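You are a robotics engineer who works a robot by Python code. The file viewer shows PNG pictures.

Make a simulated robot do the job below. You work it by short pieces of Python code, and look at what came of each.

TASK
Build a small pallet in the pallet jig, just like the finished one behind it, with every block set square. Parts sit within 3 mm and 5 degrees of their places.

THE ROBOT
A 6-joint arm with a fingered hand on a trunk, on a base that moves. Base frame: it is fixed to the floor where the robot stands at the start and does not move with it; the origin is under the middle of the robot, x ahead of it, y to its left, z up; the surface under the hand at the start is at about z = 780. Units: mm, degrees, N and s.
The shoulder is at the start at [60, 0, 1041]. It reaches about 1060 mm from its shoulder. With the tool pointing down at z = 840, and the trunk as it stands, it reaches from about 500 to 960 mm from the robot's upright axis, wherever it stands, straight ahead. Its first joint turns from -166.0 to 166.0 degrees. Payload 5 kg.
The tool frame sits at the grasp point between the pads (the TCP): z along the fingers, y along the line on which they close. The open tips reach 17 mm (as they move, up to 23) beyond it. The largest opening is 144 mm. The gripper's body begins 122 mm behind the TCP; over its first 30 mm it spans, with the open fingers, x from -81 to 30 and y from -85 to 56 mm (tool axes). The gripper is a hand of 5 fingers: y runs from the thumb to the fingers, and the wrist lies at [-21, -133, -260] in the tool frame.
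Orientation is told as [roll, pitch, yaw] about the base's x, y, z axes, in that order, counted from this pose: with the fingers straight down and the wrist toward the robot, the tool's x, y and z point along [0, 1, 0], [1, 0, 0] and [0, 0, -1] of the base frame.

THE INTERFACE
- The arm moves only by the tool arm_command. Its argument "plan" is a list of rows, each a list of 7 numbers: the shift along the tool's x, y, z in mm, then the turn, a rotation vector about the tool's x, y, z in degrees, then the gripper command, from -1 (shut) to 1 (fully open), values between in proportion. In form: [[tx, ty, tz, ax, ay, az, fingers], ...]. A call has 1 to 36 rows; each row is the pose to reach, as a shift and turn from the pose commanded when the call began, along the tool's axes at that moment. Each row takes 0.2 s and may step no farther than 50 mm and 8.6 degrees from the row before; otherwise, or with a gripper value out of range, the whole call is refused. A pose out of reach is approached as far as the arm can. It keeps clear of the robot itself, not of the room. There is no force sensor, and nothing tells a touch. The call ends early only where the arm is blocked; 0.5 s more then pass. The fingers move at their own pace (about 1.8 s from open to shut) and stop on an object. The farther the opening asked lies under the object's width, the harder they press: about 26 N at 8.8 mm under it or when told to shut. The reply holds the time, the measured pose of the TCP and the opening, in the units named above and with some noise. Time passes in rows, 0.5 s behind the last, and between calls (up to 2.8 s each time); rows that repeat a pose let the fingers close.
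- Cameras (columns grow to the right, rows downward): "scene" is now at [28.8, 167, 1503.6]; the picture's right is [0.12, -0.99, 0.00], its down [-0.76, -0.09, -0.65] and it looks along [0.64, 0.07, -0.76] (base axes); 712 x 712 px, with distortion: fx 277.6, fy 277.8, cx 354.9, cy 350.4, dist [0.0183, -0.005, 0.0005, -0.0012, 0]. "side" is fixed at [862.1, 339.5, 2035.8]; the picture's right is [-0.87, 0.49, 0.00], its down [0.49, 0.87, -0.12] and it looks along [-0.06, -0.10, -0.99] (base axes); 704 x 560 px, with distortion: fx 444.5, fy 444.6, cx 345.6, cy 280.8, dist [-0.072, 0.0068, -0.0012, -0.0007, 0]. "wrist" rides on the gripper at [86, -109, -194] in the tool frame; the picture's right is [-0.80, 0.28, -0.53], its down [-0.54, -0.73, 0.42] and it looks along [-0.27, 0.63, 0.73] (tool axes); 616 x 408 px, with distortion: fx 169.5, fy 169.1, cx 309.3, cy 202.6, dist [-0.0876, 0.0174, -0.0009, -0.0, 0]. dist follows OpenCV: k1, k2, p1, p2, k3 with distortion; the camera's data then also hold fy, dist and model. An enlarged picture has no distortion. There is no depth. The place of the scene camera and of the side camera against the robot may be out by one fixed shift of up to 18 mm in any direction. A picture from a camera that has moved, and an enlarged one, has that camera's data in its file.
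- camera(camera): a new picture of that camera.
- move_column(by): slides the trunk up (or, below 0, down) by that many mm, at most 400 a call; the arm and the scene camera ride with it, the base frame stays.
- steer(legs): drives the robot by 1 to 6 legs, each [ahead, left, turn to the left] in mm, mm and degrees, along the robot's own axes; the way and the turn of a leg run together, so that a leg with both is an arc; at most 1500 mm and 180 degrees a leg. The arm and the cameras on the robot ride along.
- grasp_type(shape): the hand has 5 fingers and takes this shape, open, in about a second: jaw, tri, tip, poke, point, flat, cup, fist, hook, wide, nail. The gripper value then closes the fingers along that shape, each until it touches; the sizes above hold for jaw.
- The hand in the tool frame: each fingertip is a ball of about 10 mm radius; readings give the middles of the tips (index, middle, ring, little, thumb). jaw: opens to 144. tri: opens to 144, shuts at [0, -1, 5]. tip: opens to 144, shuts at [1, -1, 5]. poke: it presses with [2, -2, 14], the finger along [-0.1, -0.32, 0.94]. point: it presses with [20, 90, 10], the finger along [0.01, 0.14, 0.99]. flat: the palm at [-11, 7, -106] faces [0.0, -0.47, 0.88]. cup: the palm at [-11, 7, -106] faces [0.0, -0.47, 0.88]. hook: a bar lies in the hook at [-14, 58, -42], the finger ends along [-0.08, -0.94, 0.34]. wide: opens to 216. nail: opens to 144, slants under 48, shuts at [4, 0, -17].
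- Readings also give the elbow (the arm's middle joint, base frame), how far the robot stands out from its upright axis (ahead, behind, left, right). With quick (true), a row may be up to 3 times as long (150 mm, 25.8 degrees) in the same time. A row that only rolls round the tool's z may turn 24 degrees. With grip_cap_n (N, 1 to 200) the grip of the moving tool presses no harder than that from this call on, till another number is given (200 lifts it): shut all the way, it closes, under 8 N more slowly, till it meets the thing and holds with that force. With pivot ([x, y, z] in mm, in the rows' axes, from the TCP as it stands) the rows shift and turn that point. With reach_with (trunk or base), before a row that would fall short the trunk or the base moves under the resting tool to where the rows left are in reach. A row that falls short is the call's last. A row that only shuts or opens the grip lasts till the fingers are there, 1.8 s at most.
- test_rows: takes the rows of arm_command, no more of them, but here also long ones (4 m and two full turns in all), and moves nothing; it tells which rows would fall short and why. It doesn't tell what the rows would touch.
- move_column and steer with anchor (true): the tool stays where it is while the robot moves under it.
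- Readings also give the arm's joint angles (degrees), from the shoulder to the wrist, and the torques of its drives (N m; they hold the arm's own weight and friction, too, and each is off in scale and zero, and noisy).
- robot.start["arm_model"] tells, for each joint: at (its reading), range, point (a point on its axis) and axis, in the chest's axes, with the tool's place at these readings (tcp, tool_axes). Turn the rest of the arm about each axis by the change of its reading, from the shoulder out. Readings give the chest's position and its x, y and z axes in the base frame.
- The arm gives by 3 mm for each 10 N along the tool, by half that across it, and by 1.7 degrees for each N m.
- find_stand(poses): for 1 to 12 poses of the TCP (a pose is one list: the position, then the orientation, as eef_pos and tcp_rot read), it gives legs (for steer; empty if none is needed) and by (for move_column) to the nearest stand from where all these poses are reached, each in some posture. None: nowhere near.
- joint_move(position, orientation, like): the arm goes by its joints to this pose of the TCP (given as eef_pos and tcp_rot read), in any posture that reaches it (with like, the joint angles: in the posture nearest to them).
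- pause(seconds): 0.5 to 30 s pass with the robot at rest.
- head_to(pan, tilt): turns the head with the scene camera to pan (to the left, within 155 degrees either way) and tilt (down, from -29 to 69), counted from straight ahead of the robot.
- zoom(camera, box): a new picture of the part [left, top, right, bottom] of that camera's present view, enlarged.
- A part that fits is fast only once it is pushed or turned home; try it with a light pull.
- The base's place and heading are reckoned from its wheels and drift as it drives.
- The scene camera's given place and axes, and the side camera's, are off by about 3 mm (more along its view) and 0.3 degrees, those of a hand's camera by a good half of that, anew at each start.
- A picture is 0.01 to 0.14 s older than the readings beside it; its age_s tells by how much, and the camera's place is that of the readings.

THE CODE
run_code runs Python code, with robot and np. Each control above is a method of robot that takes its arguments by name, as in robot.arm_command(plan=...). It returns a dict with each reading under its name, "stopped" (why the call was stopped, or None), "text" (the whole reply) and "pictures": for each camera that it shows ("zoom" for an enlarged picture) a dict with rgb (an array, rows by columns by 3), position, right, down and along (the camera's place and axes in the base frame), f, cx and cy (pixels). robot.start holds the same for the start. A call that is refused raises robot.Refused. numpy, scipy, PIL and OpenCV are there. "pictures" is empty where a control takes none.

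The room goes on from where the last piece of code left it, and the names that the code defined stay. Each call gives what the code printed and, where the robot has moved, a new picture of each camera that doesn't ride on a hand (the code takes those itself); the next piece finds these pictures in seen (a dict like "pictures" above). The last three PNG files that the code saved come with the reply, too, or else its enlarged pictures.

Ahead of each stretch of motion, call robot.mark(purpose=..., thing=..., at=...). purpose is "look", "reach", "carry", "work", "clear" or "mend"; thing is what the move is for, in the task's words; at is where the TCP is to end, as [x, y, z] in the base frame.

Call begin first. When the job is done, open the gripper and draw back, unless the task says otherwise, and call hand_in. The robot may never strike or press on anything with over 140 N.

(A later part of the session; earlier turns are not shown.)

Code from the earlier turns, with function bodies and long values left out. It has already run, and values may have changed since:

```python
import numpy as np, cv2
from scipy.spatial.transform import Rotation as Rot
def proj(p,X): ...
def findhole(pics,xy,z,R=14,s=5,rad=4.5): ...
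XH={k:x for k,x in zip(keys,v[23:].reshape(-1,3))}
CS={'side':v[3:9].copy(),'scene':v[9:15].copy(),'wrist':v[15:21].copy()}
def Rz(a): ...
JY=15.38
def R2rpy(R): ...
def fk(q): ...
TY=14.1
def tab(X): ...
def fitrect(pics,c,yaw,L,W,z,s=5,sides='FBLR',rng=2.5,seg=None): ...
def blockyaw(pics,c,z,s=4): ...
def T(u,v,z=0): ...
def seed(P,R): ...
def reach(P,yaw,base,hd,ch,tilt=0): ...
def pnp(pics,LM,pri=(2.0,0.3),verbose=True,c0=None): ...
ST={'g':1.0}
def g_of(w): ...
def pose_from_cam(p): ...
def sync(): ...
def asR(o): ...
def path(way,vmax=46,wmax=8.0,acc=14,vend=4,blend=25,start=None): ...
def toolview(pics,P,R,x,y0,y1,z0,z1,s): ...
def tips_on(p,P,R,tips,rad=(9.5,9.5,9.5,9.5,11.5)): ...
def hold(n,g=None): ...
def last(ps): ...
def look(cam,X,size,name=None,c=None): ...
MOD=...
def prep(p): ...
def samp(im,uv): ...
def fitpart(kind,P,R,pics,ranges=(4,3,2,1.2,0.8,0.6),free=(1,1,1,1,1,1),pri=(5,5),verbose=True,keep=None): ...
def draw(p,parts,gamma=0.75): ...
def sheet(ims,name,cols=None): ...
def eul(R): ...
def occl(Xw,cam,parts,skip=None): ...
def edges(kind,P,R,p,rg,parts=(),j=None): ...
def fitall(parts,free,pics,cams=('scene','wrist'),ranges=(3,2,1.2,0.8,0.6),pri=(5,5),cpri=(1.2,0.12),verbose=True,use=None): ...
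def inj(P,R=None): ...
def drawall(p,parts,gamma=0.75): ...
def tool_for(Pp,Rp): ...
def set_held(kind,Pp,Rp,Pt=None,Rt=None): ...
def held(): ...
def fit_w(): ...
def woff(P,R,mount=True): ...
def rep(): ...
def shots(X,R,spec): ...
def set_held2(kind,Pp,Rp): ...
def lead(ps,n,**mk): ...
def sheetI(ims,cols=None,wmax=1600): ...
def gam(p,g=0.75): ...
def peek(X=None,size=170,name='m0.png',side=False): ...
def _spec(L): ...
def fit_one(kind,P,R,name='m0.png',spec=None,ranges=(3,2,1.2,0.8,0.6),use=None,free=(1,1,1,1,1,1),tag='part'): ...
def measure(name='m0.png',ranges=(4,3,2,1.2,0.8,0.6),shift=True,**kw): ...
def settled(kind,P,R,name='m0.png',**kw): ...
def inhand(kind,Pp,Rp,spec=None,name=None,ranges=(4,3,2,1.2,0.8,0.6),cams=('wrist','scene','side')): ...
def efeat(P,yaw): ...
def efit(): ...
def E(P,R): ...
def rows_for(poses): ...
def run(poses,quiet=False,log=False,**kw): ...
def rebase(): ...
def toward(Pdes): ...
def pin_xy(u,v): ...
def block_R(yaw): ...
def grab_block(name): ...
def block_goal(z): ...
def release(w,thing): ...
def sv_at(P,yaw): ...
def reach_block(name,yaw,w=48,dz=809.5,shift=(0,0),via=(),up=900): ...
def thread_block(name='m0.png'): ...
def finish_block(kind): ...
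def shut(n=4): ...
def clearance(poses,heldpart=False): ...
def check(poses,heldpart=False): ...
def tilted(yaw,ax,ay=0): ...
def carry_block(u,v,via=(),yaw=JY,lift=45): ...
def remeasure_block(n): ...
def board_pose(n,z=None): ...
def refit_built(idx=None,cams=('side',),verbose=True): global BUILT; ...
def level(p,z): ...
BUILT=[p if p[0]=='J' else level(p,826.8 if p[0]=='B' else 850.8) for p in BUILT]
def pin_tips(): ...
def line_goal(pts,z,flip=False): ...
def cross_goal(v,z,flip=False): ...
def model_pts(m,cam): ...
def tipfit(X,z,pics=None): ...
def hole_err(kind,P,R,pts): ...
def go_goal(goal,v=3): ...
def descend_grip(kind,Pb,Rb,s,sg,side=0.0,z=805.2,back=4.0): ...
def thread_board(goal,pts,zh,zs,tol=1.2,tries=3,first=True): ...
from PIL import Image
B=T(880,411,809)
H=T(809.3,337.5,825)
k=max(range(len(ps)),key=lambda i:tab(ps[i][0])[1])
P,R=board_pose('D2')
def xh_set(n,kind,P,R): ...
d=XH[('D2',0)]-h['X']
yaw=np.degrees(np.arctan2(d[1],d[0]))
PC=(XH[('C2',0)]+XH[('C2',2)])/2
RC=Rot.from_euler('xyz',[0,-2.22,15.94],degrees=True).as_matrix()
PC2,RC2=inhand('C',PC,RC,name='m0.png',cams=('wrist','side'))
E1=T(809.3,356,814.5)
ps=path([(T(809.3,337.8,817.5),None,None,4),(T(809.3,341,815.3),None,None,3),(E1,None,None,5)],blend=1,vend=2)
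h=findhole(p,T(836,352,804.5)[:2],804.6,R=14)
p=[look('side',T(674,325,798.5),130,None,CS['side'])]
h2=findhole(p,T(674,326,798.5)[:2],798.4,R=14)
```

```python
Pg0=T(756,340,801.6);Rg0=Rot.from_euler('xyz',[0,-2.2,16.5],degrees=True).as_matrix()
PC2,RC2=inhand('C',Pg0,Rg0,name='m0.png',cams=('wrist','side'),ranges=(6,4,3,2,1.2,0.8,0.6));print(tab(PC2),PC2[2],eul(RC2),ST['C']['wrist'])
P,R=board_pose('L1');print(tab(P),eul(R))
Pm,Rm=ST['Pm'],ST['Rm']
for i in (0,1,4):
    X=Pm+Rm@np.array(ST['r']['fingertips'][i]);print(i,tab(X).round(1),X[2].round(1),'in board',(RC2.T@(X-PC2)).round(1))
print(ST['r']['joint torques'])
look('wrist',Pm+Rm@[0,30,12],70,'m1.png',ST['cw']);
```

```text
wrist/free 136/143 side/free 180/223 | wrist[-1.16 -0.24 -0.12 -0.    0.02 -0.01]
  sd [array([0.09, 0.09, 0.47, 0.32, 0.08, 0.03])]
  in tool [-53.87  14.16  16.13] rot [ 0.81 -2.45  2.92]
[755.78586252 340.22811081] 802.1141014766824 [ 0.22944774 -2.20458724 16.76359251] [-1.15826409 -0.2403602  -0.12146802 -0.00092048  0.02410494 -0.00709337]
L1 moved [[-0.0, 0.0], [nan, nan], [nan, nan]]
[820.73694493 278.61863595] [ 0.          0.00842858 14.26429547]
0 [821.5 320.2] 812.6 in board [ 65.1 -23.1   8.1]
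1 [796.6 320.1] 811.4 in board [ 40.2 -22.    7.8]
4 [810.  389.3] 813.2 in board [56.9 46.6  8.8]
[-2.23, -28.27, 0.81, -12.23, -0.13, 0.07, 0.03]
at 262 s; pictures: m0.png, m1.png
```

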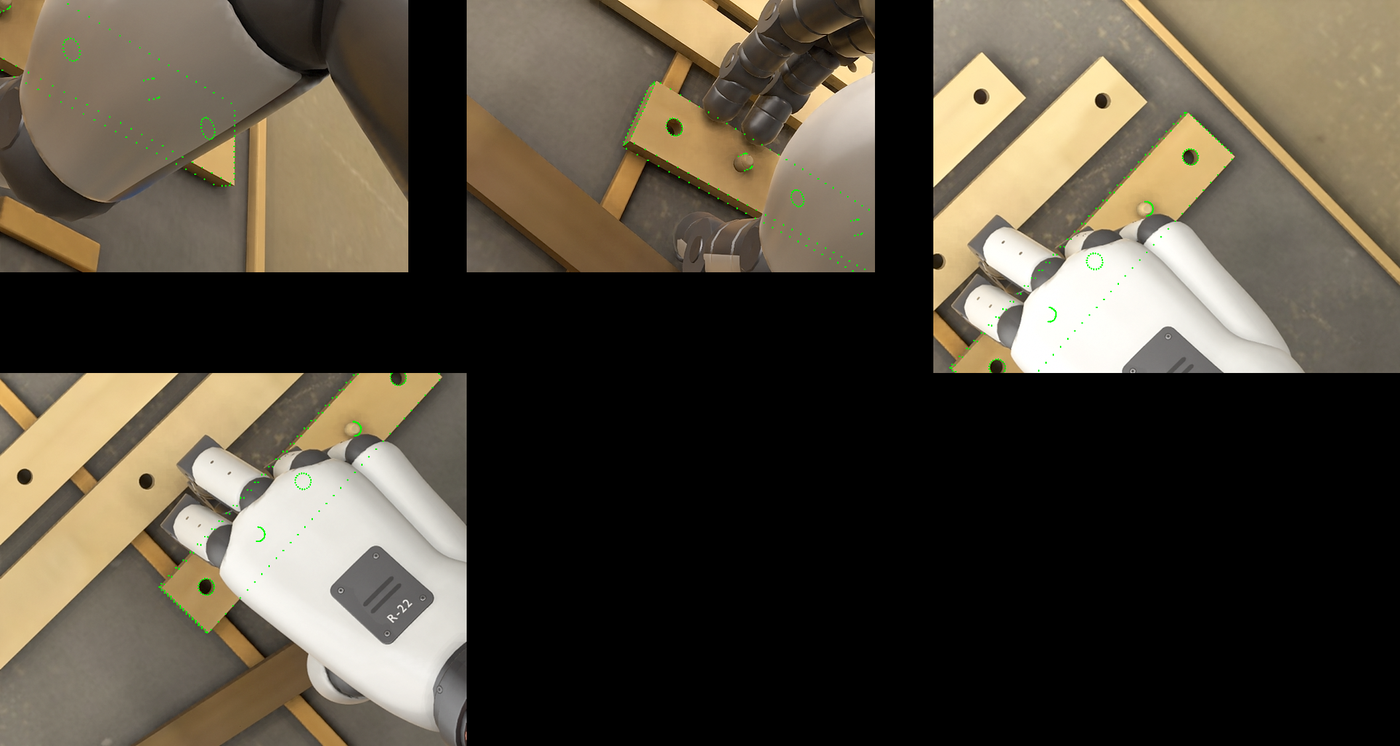

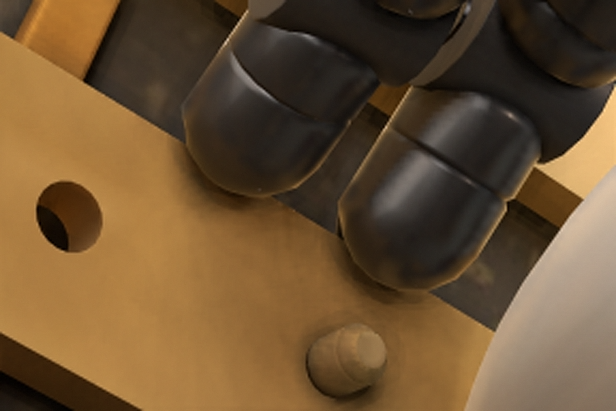

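```python
ps=path([(T(809.3,358,816.0),None,None,3),(T(809.3,363,816.3),None,None,4),(T(809.3,362.5,819.5),None,None,3),(T(809.3,355,819),None,None,4)],blend=0.7,vend=2)
assert check(ps);run(ps)
Pg0=T(756,346,802);Rg0=Rot.from_euler('xyz',[0,-2.2,17],degrees=True).as_matrix()
PC2,RC2=inhand('C',Pg0,Rg0,name='m0.png',cams=('wrist','side'),ranges=(6,4,3,2,1.2,0.8,0.6));print(tab(PC2),PC2[2],eul(RC2),ST['C']['wrist'])
Pm,Rm=ST['Pm'],ST['Rm']
for i in (0,1,4):
    X=Pm+Rm@np.array(ST['r']['fingertips'][i]);print(i,tab(X).round(1),X[2].round(1),'in board',(RC2.T@(X-PC2)).round(1))
```

```text
clear 326 rows 5 min sv 91 max dq 0.9 err 0.0 q [-22.  39.  80. -63.  94.  96.]
t 263.1 P [697.7 541.8 818.5] rpy [ -0.24   0.03 -76.2 ] | err [-0.8  0.4 -0.5] [-0.02  0.24 -0.3 ] | w 48.0 [[12.6, 32.7, 5.6], [-12.5, 32.9, 6.0], [0.1, -35.1, 4.3]]
wrist/free 139/147 side/free 158/184 | wrist[-1.07  0.25  0.05  0.01  0.03 -0.02]
  sd [array([0.1 , 0.1 , 0.49, 0.32, 0.08, 0.03])]
  in tool [-53.21   5.67  17.33] rot [ 0.09 -2.42  4.4 ]
[755.34348876 350.16471653] 801.4094341784051 [ 0.14109376 -2.18296829 18.20499263] [-1.06979073  0.25389176  0.05242979  0.00793004  0.02809394 -0.02432091]
0 [821.1 322.8] 812.8 in board [ 64.  -32.    9.1]
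1 [796.  322.7] 812.6 in board [ 38.9 -30.3   9.7]
4 [808.9 390.6] 814.2 in board [56.8 36.6 10.6]
at 263 s; pictures: scene, side, m0.png
```

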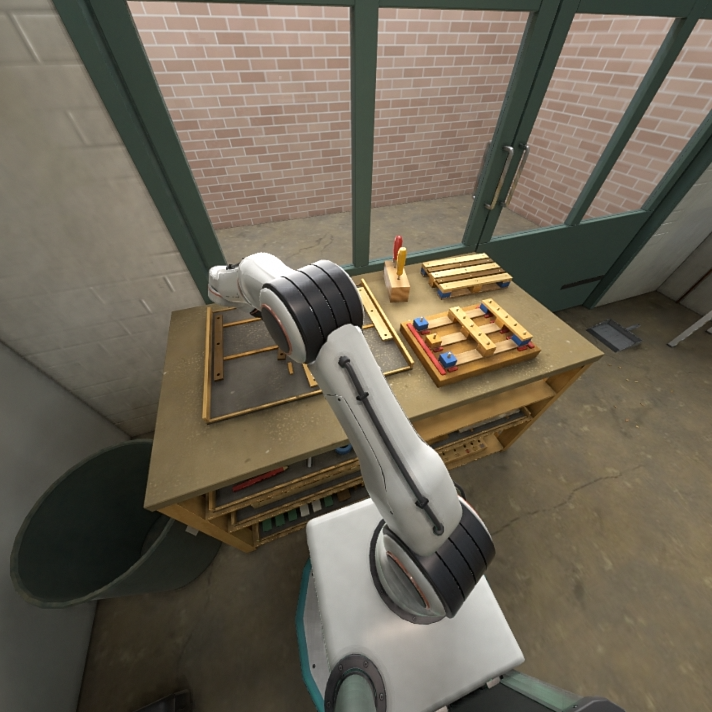

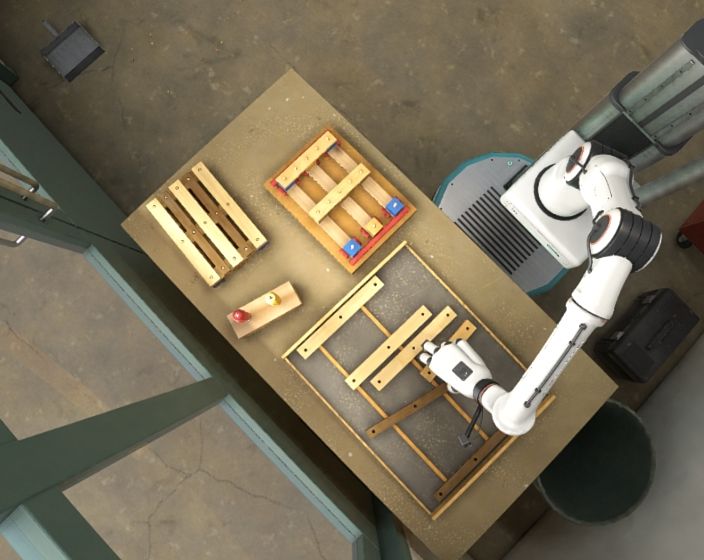

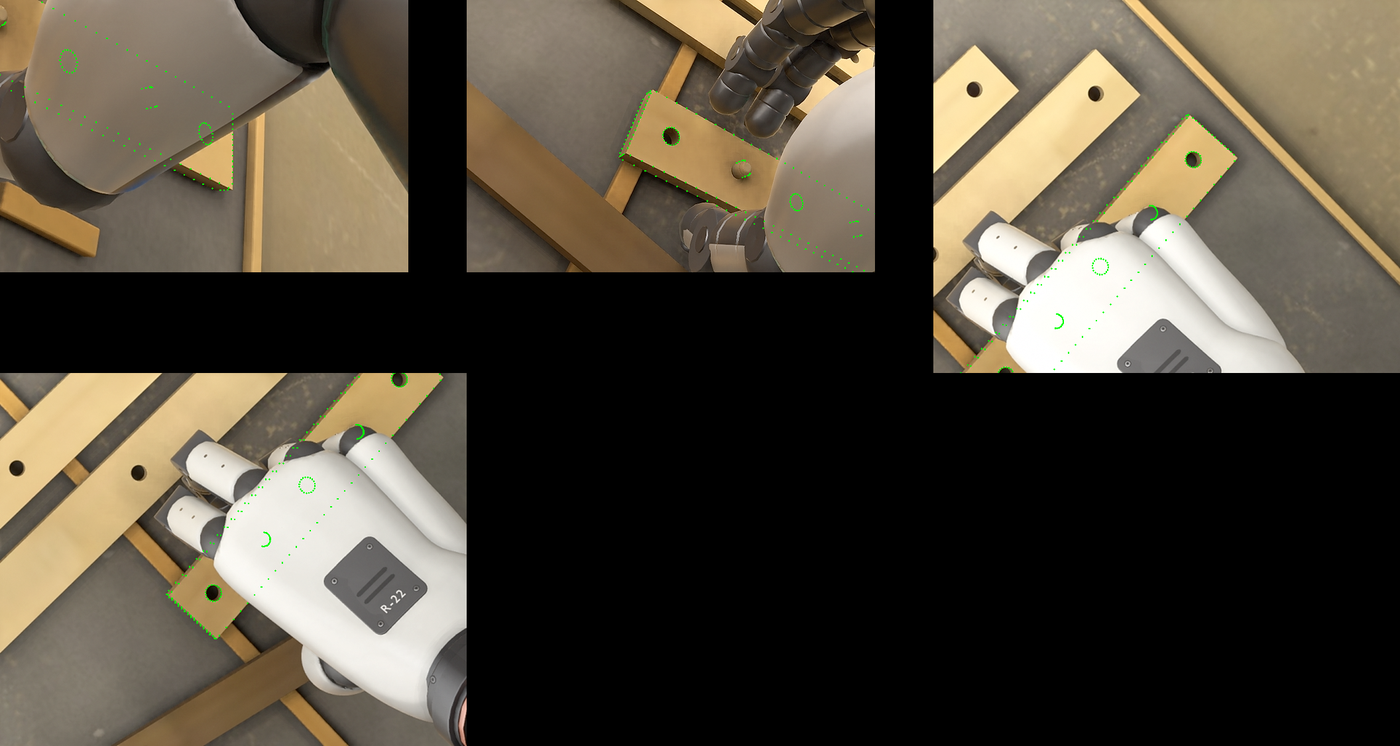

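```python
ST['g']=g_of(42.5)
Pg=descend_grip('C',PC2,RC2,56,-1,side=-0.8)
PC3,RC3=inhand('C',PC2,RC2,name='m0.png',cams=('wrist','side'),ranges=(4,3,2,1.2,0.8,0.6));print(tab(PC3),PC3[2],eul(RC3),ST['C']['wrist'])
Pm,Rm=ST['Pm'],ST['Rm']
def tips_in(Pb,Rb):
    for i in (0,1,4):
        X=ST['Pm']+ST['Rm']@np.array(ST['r']['fingertips'][i]);print(i,tab(X).round(1),X[2].round(1),'in board',(Rb.T@(X-Pb)).round(1))
tips_in(PC3,RC3)
```

```text
clear 321 rows 8 min sv 92 max dq 1.5 err 0.0 q [-21.  39.  82. -63.  89.  96.]
t 265.0 P [701.8 538.8 806.6] rpy [ -0.1    0.03 -72.31] | err [-0.1 -1.2  1.4] [-0.01  0.1  -0.52] | w 43.6 [[13.0, 29.7, 4.8], [-12.6, 31.9, 5.7], [-0.7, -33.3, 4.3]]
  torques [-0.03, -29.93, 1.25, -12.92, -1.47, 0.33, 0.1]
wrist/free 159/162 side/free 146/169 | wrist[-1.03  0.99  0.02  0.03  0.02 -0.03]
  sd [array([0.12, 0.11, 0.51, 0.28, 0.08, 0.03])]
  in tool [-56.47  -1.89   4.26] rot [ 0.1  -2.38  0.51]
[755.41201176 349.93373272] 802.4761884927963 [ 0.1228502  -2.27976886 18.1987861 ] [-1.02756681  0.98592483  0.01660947  0.02619171  0.0233184  -0.03170931]
0 [826.7 322.8] 801.8 in board [ 69.1 -32.2  -3.4]
1 [801.3 319. ] 800.9 in board [ 43.5 -34.2  -3.2]
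4 [809.1 384.8] 802.4 in board [56.  30.9 -2.4]
at 265 s; pictures: scene, side, m0.png
```

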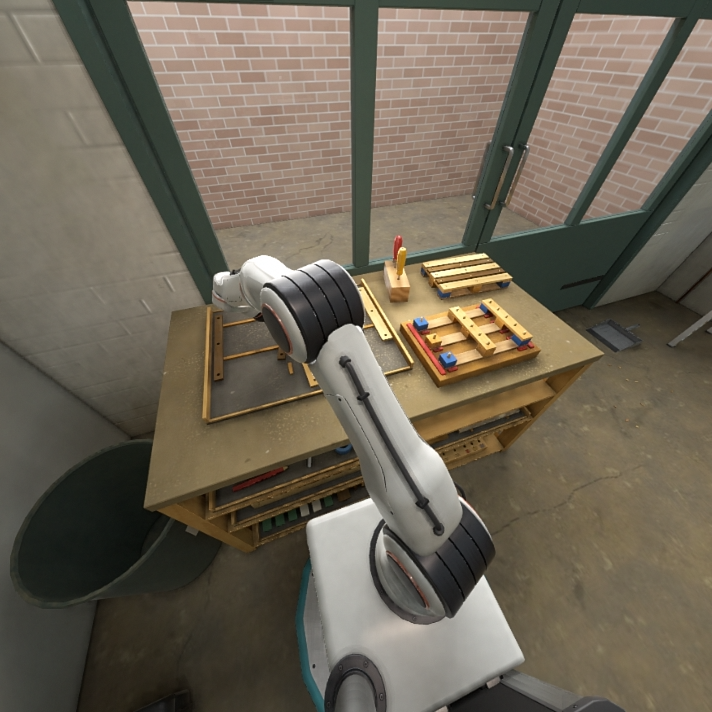

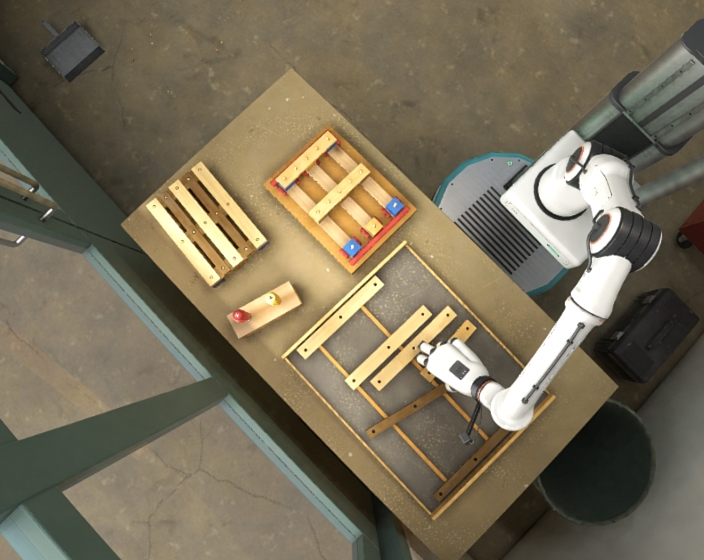

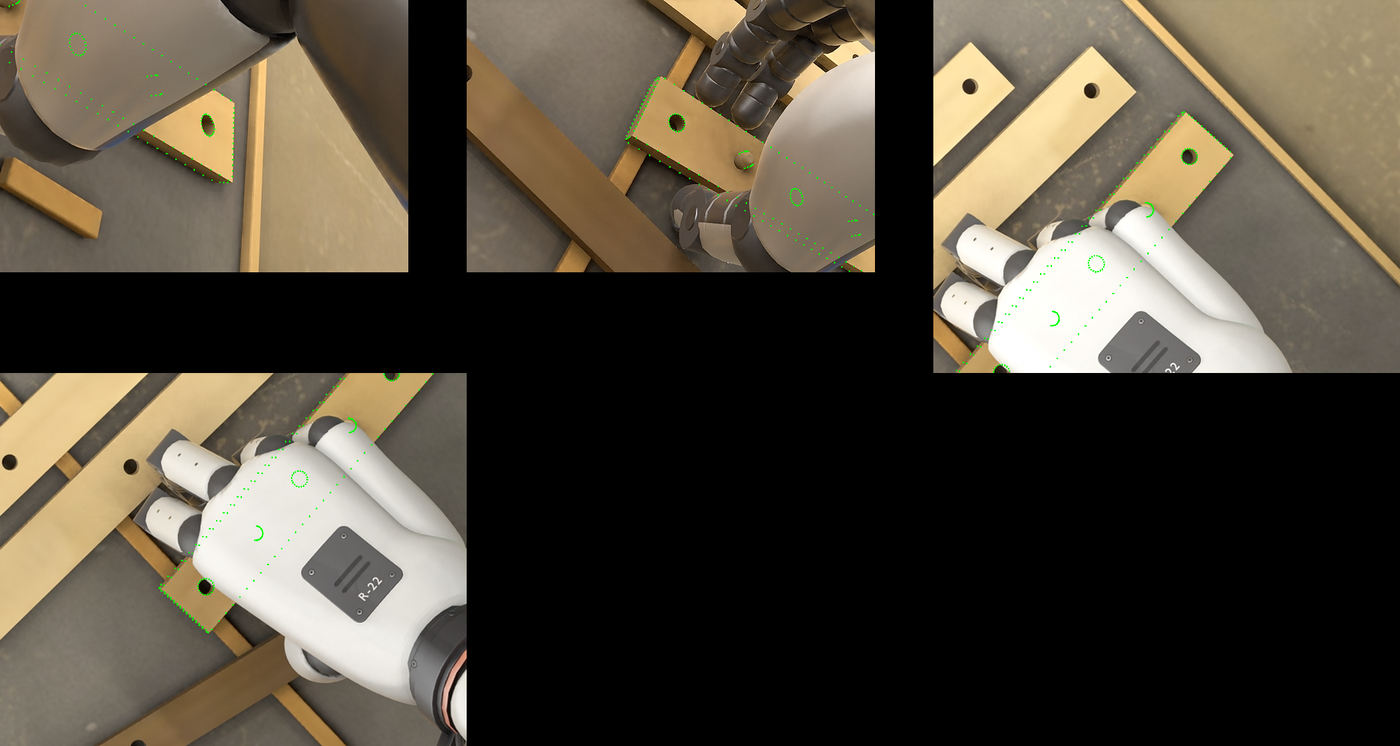

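```python
shut()
PC4,RC4=inhand('C',PC3,RC3,name='m0.png',cams=('wrist','side'),ranges=(4,3,2,1.2,0.8,0.6));print(tab(PC4),PC4[2],eul(RC4),ST['C']['wrist'])
tips_in(PC4,RC4)
set_held2('C',PC4,RC4)
Pt,Rt=tool_for(*cross_goal(132,882));print(Pt,R2rpy(Rt),sv_at(Pt,Rt))
```

```text
t 266.7 P [701.6 539.1 806.5] rpy [ -0.1    0.09 -72.32] | err [-0.3 -0.8  1.3] [ 0.06  0.12 -0.53] | w 30.0 [[12.0, 23.7, 4.8], [-11.3, 23.4, 4.8], [0.1, -27.2, 4.1]]
wrist/free 164/166 side/free 142/168 | wrist[-0.94  1.08  0.07  0.03  0.02 -0.03]
  sd [array([0.12, 0.1 , 0.52, 0.29, 0.08, 0.03])]
  in tool [-56.47  -3.45   3.97] rot [ 0.67 -2.39  0.19]
[755.21186736 351.86887736] 802.6467953018874 [ 0.75796268 -2.29096852 17.86211323] [-0.93560294  1.07819285  0.06740374  0.02721597  0.02139515 -0.02590443]
0 [825.2 329. ] 801.6 in board [ 68.3 -27.4  -3.4]
1 [802.  327.9] 801.7 in board [ 45.  -27.   -2.4]
4 [810.2 379.1] 802.5 in board [56.6 23.5 -2.8]
[719.26570612 140.35740799 883.64862889] [ -2.29546007  -0.74424285 -74.14771046] (107, array([ 17.,  21.,  99., -63.,  67.,  76.]))
at 267 s; pictures: scene, side, m0.png
```

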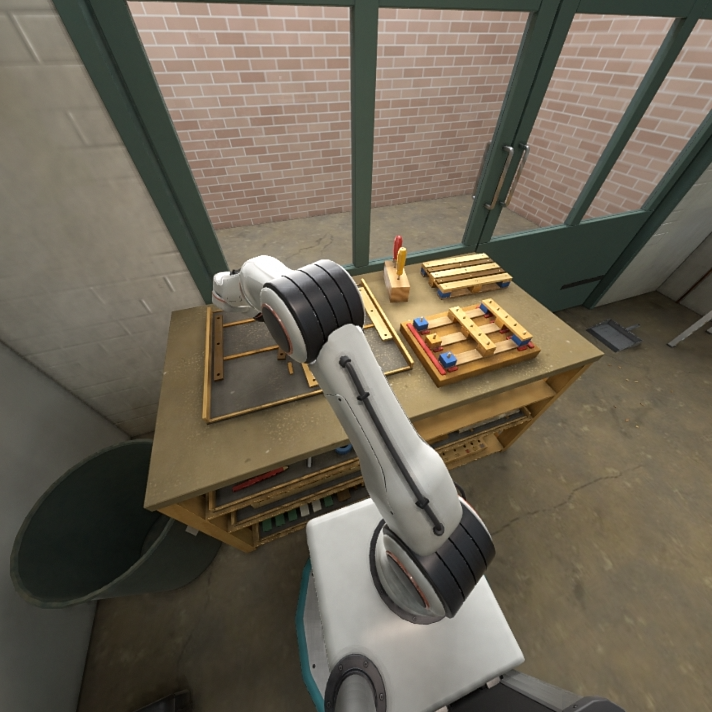

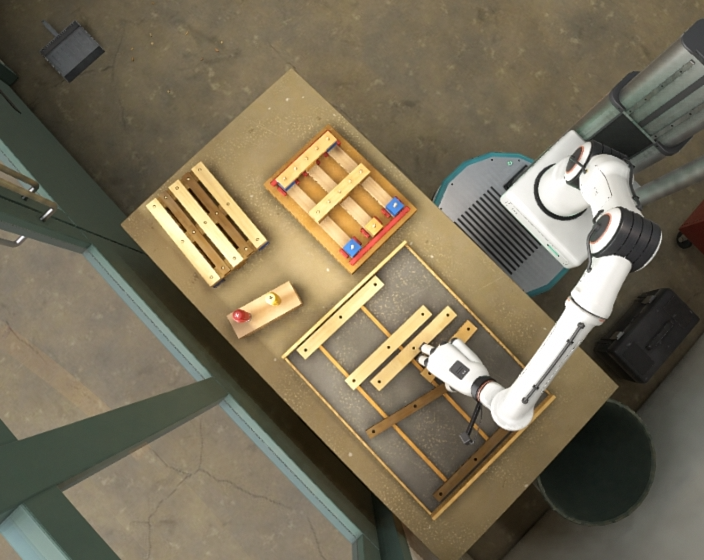

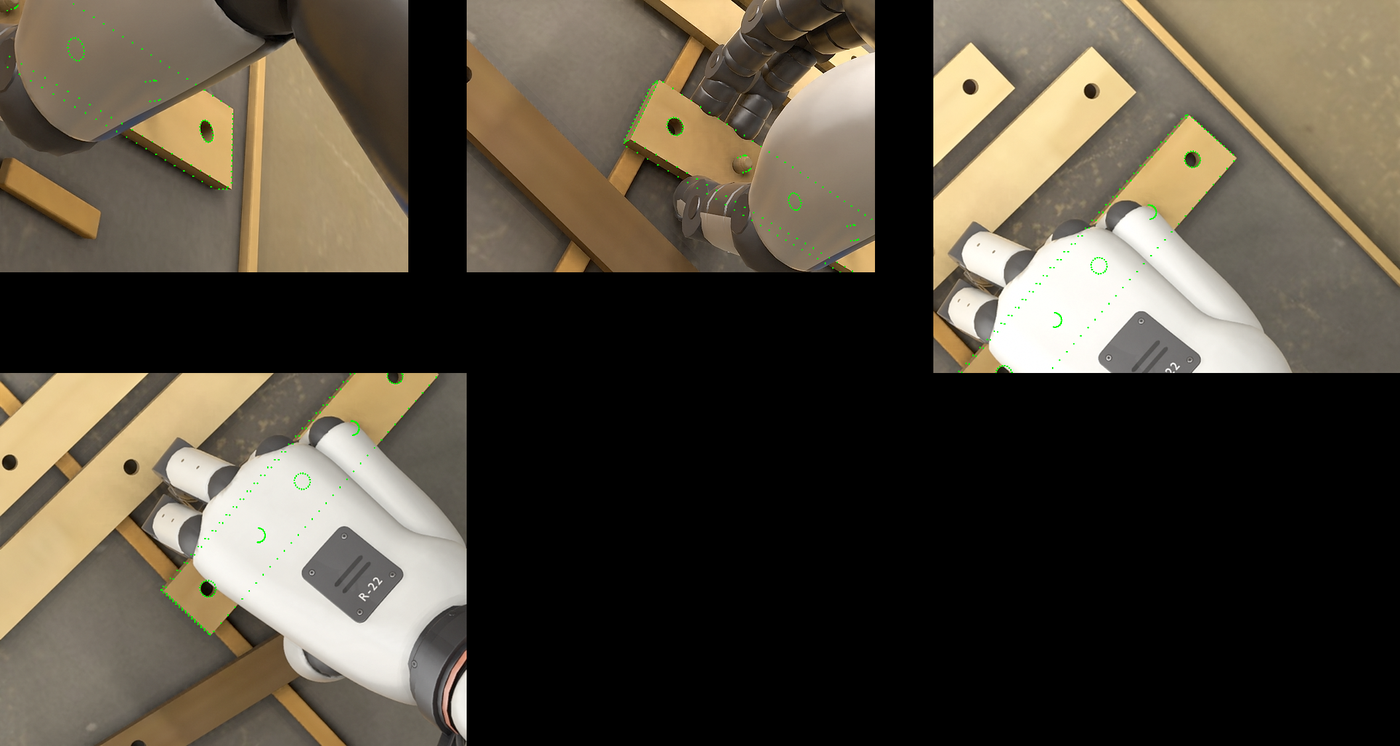

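```python
robot.mark(purpose='carry',thing='third cross board',at=list(map(float,tool_for(*cross_goal(132,860.3))[0])))
ps=path([(ST['P']+[0,0,8],None,None,4),(ST['P']+[0,0,30],None,None,10)],blend=1,vend=4);run(ps)
Pb,Rb=measure(shift=False);print(eul(Rb));tips_in(Pb,Rb)
```

```text
t 268.3 P [700.6 540.5 835.3] rpy [ -0.22  -0.11 -72.36] | err [-1.3  0.5  0.1] [-0.17  0.18 -0.57] | w 29.7 [[12.0, 23.7, 4.8], [-12.2, 24.1, 5.3], [0.1, -27.2, 4.1]]
scene/free 90/124 side/free 148/168 wrist/free 155/165 | scene[-0.08  0.12 -0.01  0.02  0.01 -0.04] wrist[-0.89 -0.01 -0.53  0.02  0.    0.02]
  sd [array([0.12, 0.1 , 0.51, 0.28, 0.09, 0.03])]
   held in jig [ 87.86 519.19 830.09] [ 0.6  -2.97  2.81]
[ 0.5989032  -2.96799826 18.18961859]
0 [824.6 330.6] 830.5 in board [ 68.2 -26.2  -2.9]
1 [800.4 328.7] 830.1 in board [ 44.  -26.4  -2. ]
4 [809.6 380.7] 831.1 in board [56.8 24.8 -2.2]
at 268 s; pictures: scene, side, m0.png
```

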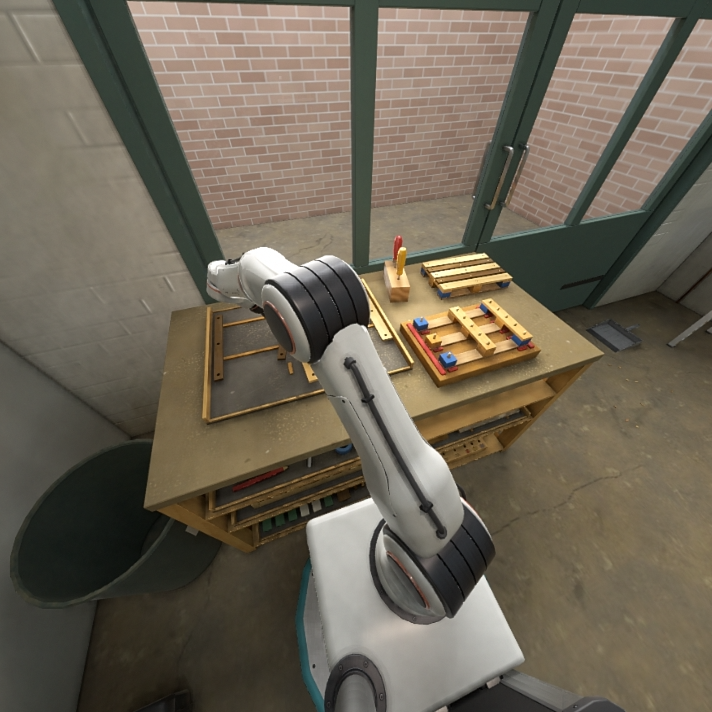

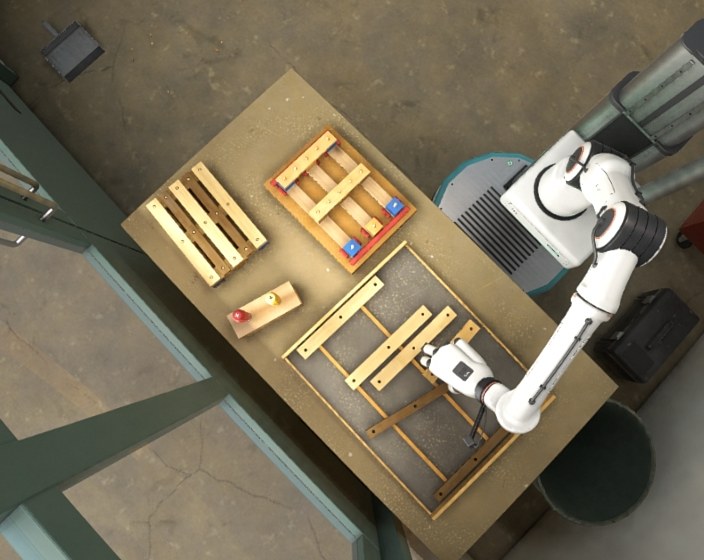

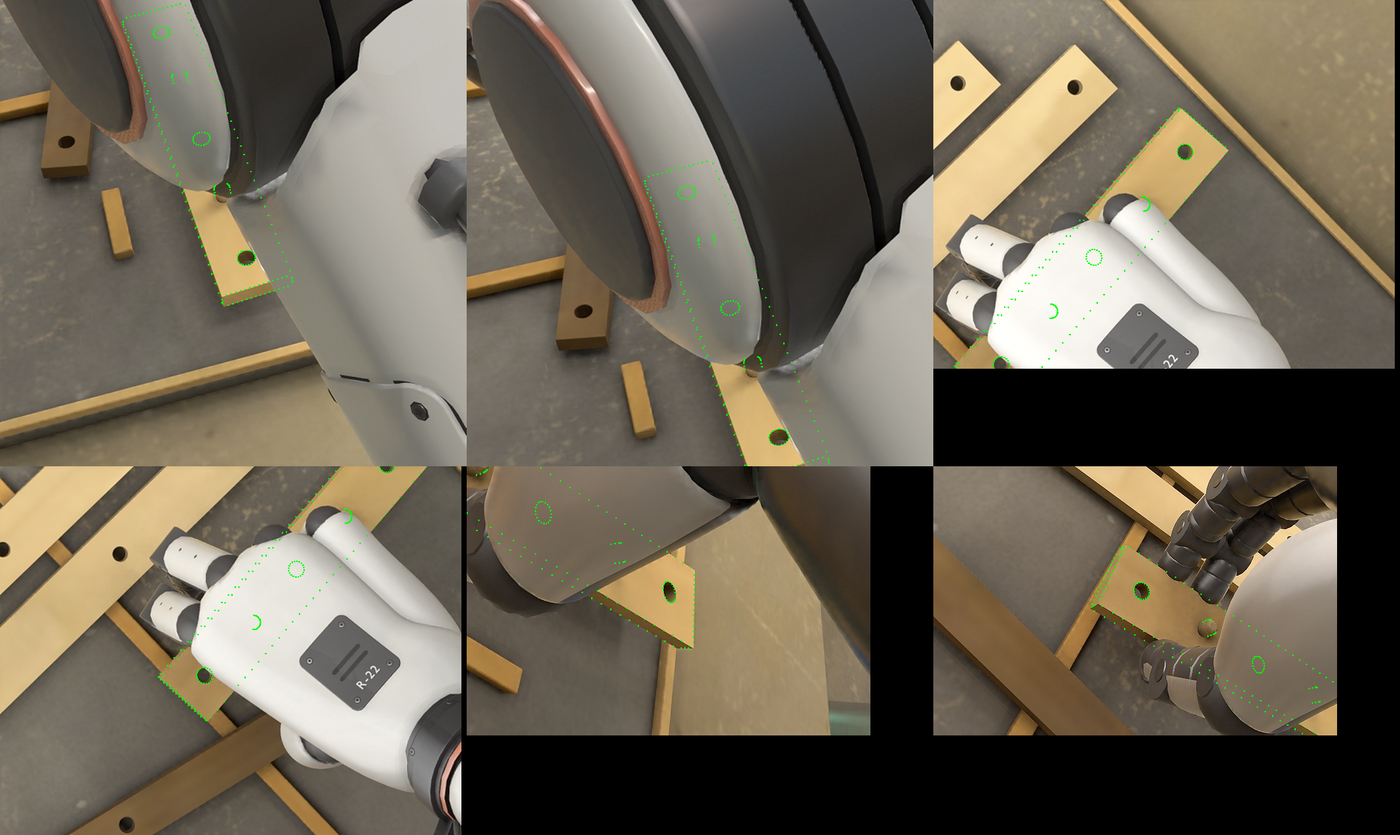

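```python
Pt,Rt=tool_for(*cross_goal(132,882))
P0=ST['P'].copy()
mid=P0+(Pt-P0)*0.25;mid[2]=885
ps=path([(P0+[0,0,15],None,None,14),(mid,None,None),(Pt+Rz(JY)@[0,30,20],Rt,None),(Pt+[0,0,12],Rt,None,12),(Pt,Rt,None,5)],vmax=42,wmax=7.5,acc=11,blend=14,vend=2)
assert check(ps,True);run(ps,log=True)
Pb,Rb=measure();pts=[pin_xy(u,132) for u in(-82,0,82)];hole_err('C',Pb,Rb,pts);tips_in(Pb,Rb)
```

```text
clear 156 rows 18 min sv 93 max dq 4.1 err 0.0 q [ 17.  22.  97. -63.  69.  75.]
t 272.6 P [720.2 142.  884.6] rpy [ -3.2   -0.8  -74.89] | err [-0.2  0.9  0.5] [-0.25  0.17 -0.41] | w 30.2 [[12.0, 23.7, 4.8], [-12.3, 23.7, 5.0], [0.1, -27.2, 4.1]]
scene/fix 90/90 scene/free 17/20 side/free 137/169 wrist/fix 231/287 wrist/free 160/171 | scene[ 0.05  0.06  0.05  0.01 -0.02 -0.  ] wrist[-1.21 -0.4  -1.47 -0.03 -0.    0.01]
  sd [array([0.05, 0.04, 0.14, 0.31, 0.06, 0.03])]
   held in jig [  0.16 132.92 882.38] [-0.53  0.52 -0.48]
   holes - pins [[0.4, 1.4, 874.1], [0.3, 0.4, 873.4], [0.3, -0.4, 872.6]]
0 [745.2 -61.3] 879.5 in board [ 69.3 -26.   -2.5]
1 [720.9 -61.7] 880.6 in board [ 45.  -26.1  -1.6]
4 [732.4 -10.6] 880.1 in board [57.3 24.9 -1.5]
at 273 s; pictures: scene, side, m0.png
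```

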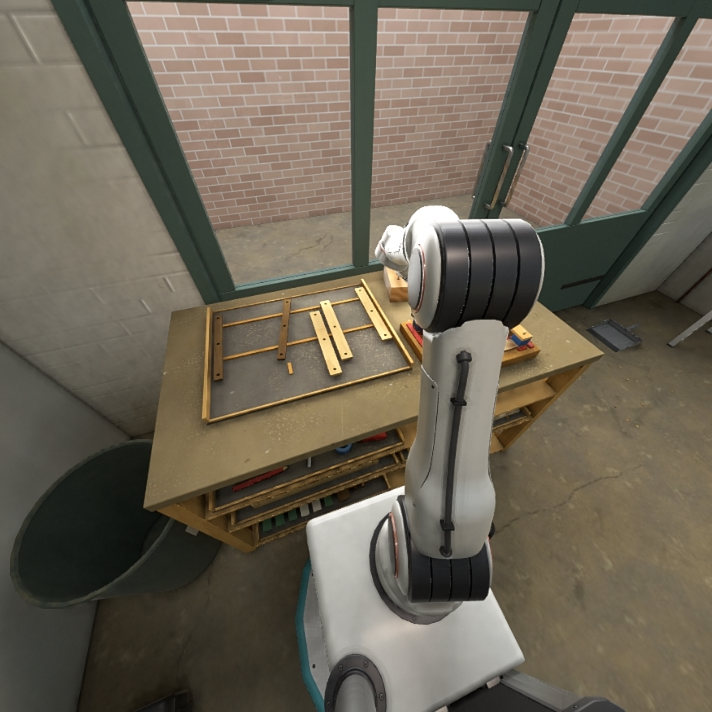

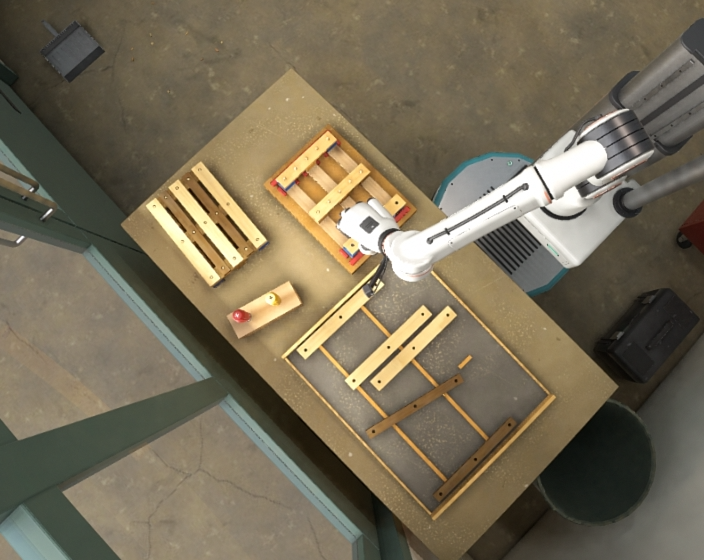

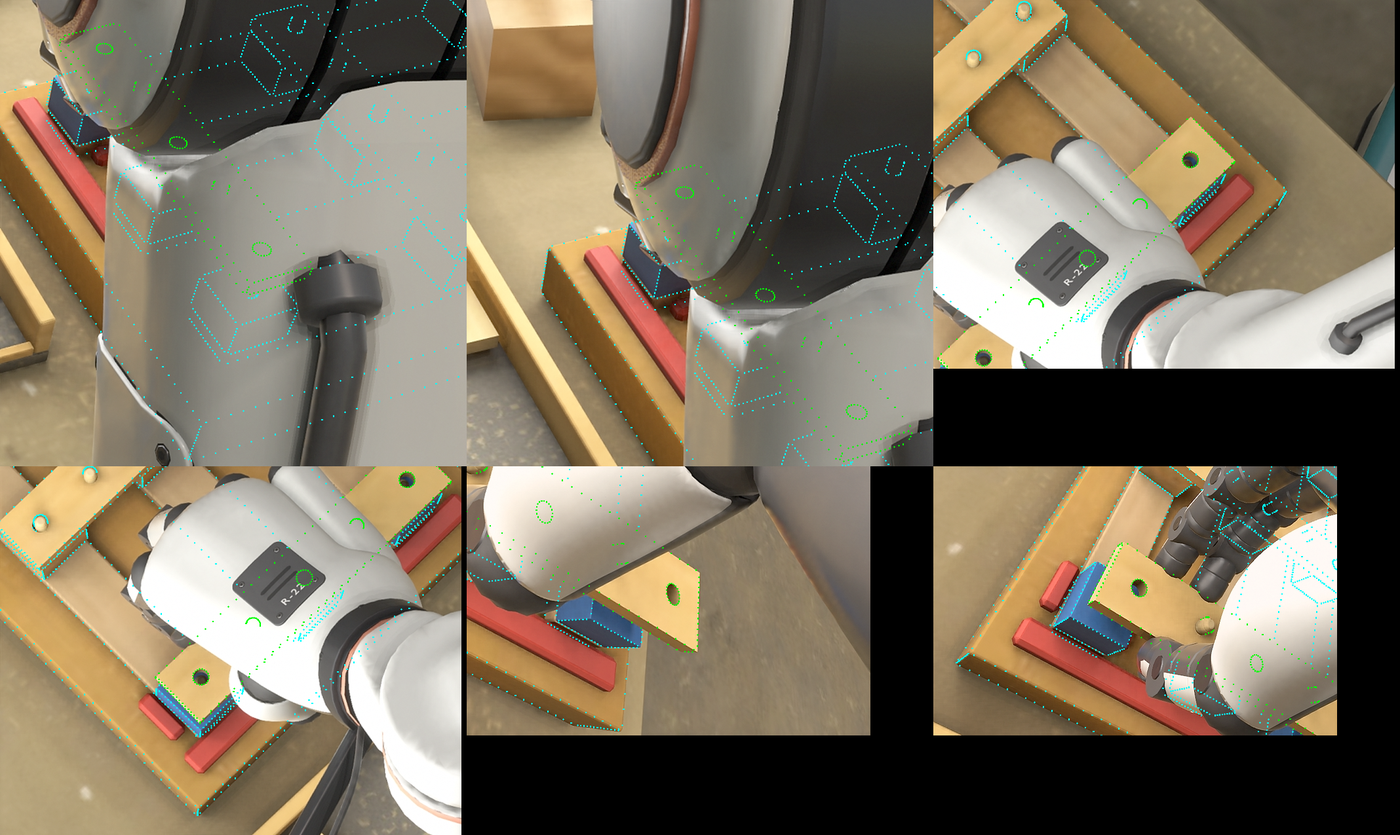

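```python
go_goal(cross_goal(132,879))
ok=thread_board(lambda z:cross_goal(132,z),pts,879,860.3);print(ok)
```

```text
t 273.5 P [719.  142.1 882. ] rpy [ -2.39   0.08 -74.02] | err [-0.9  1.   0.6] [ 0.17 -0.01 -0.15] | w 30.2 [[12.0, 23.7, 4.8], [-12.3, 23.7, 5.0], [0.1, -27.2, 4.1]]
scene/fix 93/94 scene/free 43/59 side/free 138/162 wrist/fix 214/282 wrist/free 159/168 | scene[ 0.08 -0.    0.11  0.01 -0.02 -0.01] wrist[-0.38 -0.32 -1.49 -0.01  0.03  0.05]
  sd [array([0.05, 0.04, 0.13, 0.31, 0.06, 0.03])]
   held in jig [ -0.07 132.51 879.11] [ 0.21 -0.3   0.42]
   holes - pins [[0.3, -0.2, 869.7], [0.2, 0.1, 870.1], [0.2, 0.6, 870.5]]
t 274.7 P [718.5 141.6 863.1] rpy [ -3.15  -0.26 -74.34] | err [-1.3  0.9  0.8] [-0.09  0.4  -0.19] | w 29.2 [[12.0, 23.7, 4.8], [-12.3, 23.7, 5.0], [0.1, -27.2, 4.1]]
scene/fix 70/70 scene/free 20/24 side/free 85/114 wrist/fix 182/222 wrist/free 129/145 | scene[ 0.15  0.06  0.01  0.01 -0.03 -0.  ] wrist[-0.03 -0.39 -1.55  0.04 -0.05 -0.07]
  sd [array([0.07, 0.06, 0.19, 0.33, 0.08, 0.04])]
   held in jig [ -0.55 132.56 860.14] [-0.04 -0.28  0.16]
   holes - pins [[-0.2, 0.2, 850.7], [-0.3, 0.1, 851.1], [-0.3, 0.3, 851.5]]
True
at 275 s; pictures: scene, side, m0.png
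```

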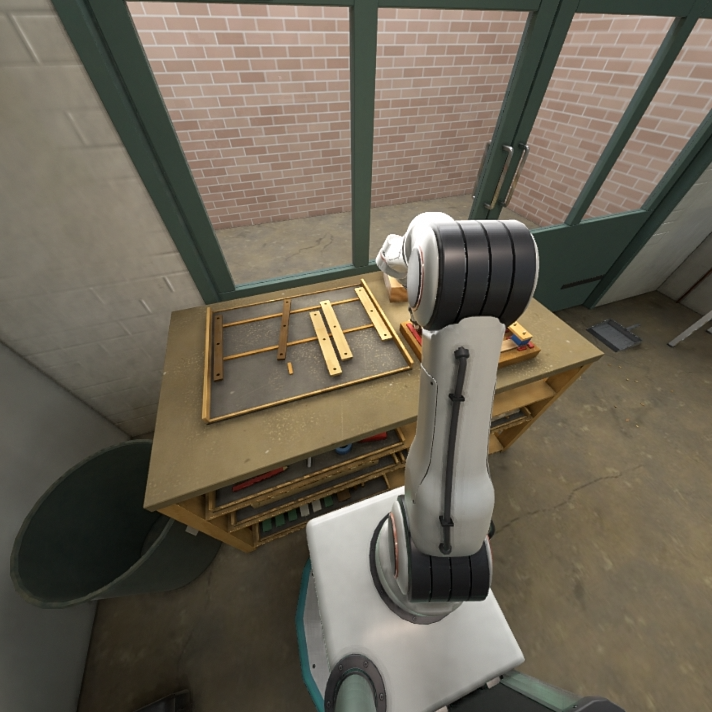

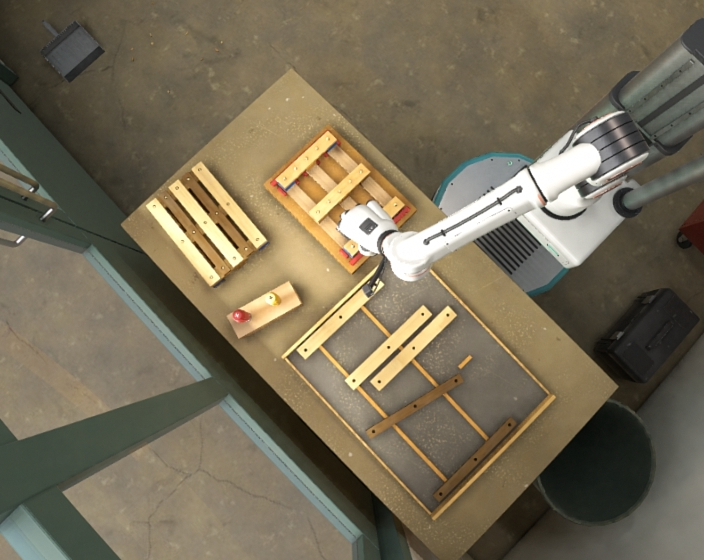

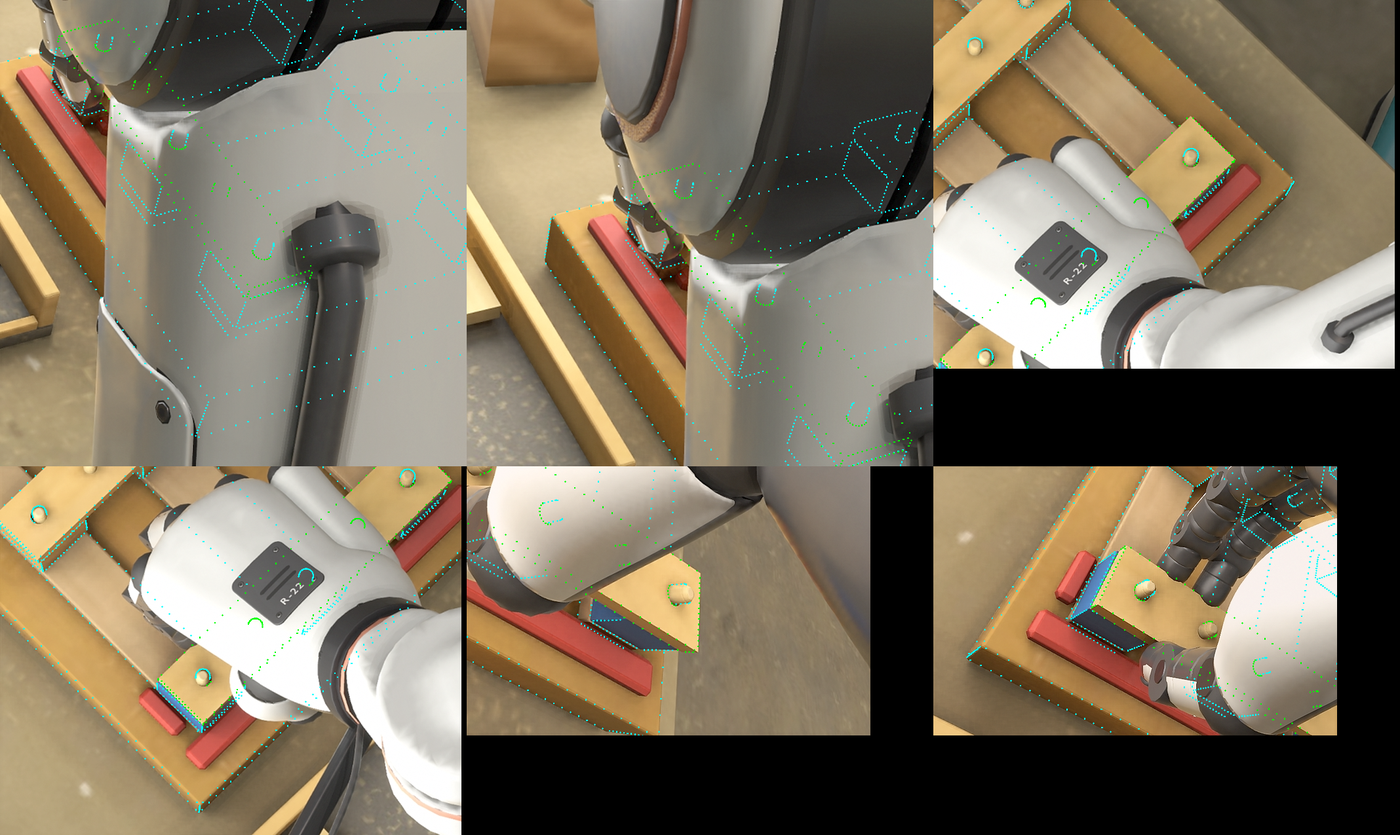

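```python
release(46,'third cross board')
k,Pb,Rb=held()
pl=settled('C',Pb,Rb,name=None);print(inj(*pl[1:]))
BUILT.append(level(pl,859.8));print(len(BUILT))
Pm,Rm=ST['Pm'],ST['Rm']
z=look('wrist',Pm+Rm@[12,45,-20],130,None,ST['cw'])
from PIL import ImageDraw
im=Image.fromarray(gam(z) if isinstance(gam(z),np.ndarray) else np.array(gam(z))).resize((1232,816),Image.LANCZOS)
sx=1232/z['rgb'].shape[1];sy=816/z['rgb'].shape[0]
d=ImageDraw.Draw(im)
for y in range(20,101,10):
    for zz in range(-70,21,10):
        u=proj(z,Pm+Rm@[12.3,y,zz]);x0,y0=(u[0]+.5)*sx,(u[1]+.5)*sy
        d.ellipse([x0-2,y0-2,x0+2,y0+2],fill=(0,255,0))
        if zz%20==0 and y%20==0:d.text((x0+3,y0),f"{y},{zz}",fill=(255,255,0))
im.save('m0.png')
```

```text
t 276.4 P [718.2 141.5 862.9] rpy [ -3.18  -0.24 -74.38] | err [-1.6  0.9  0.6] [-0.08  0.43 -0.22] | w 46.2 [[12.1, 33.5, 5.9], [-11.4, 33.4, 4.2], [0.1, -35.2, 3.3]]
scene/fix 82/83 scene/free 26/31 side/free 78/104 wrist/fix 191/248 wrist/free 128/134 | scene[ 0.12  0.13  0.    0.01 -0.03 -0.  ] wrist[-0.12 -0.34 -1.67  0.03 -0.05 -0.01]
  sd [array([0.07, 0.07, 0.17, 0.32, 0.07, 0.04])]
   placed in jig [ -0.69 132.26 860.  ] [ 0.15 -0.28  0.41]
(array([ -0.68828279, 132.25613894, 859.99798804]), array([ 0.14962314, -0.27507121,  0.41103483]))
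16
at 276 s; pictures: scene, side, m0.png
```

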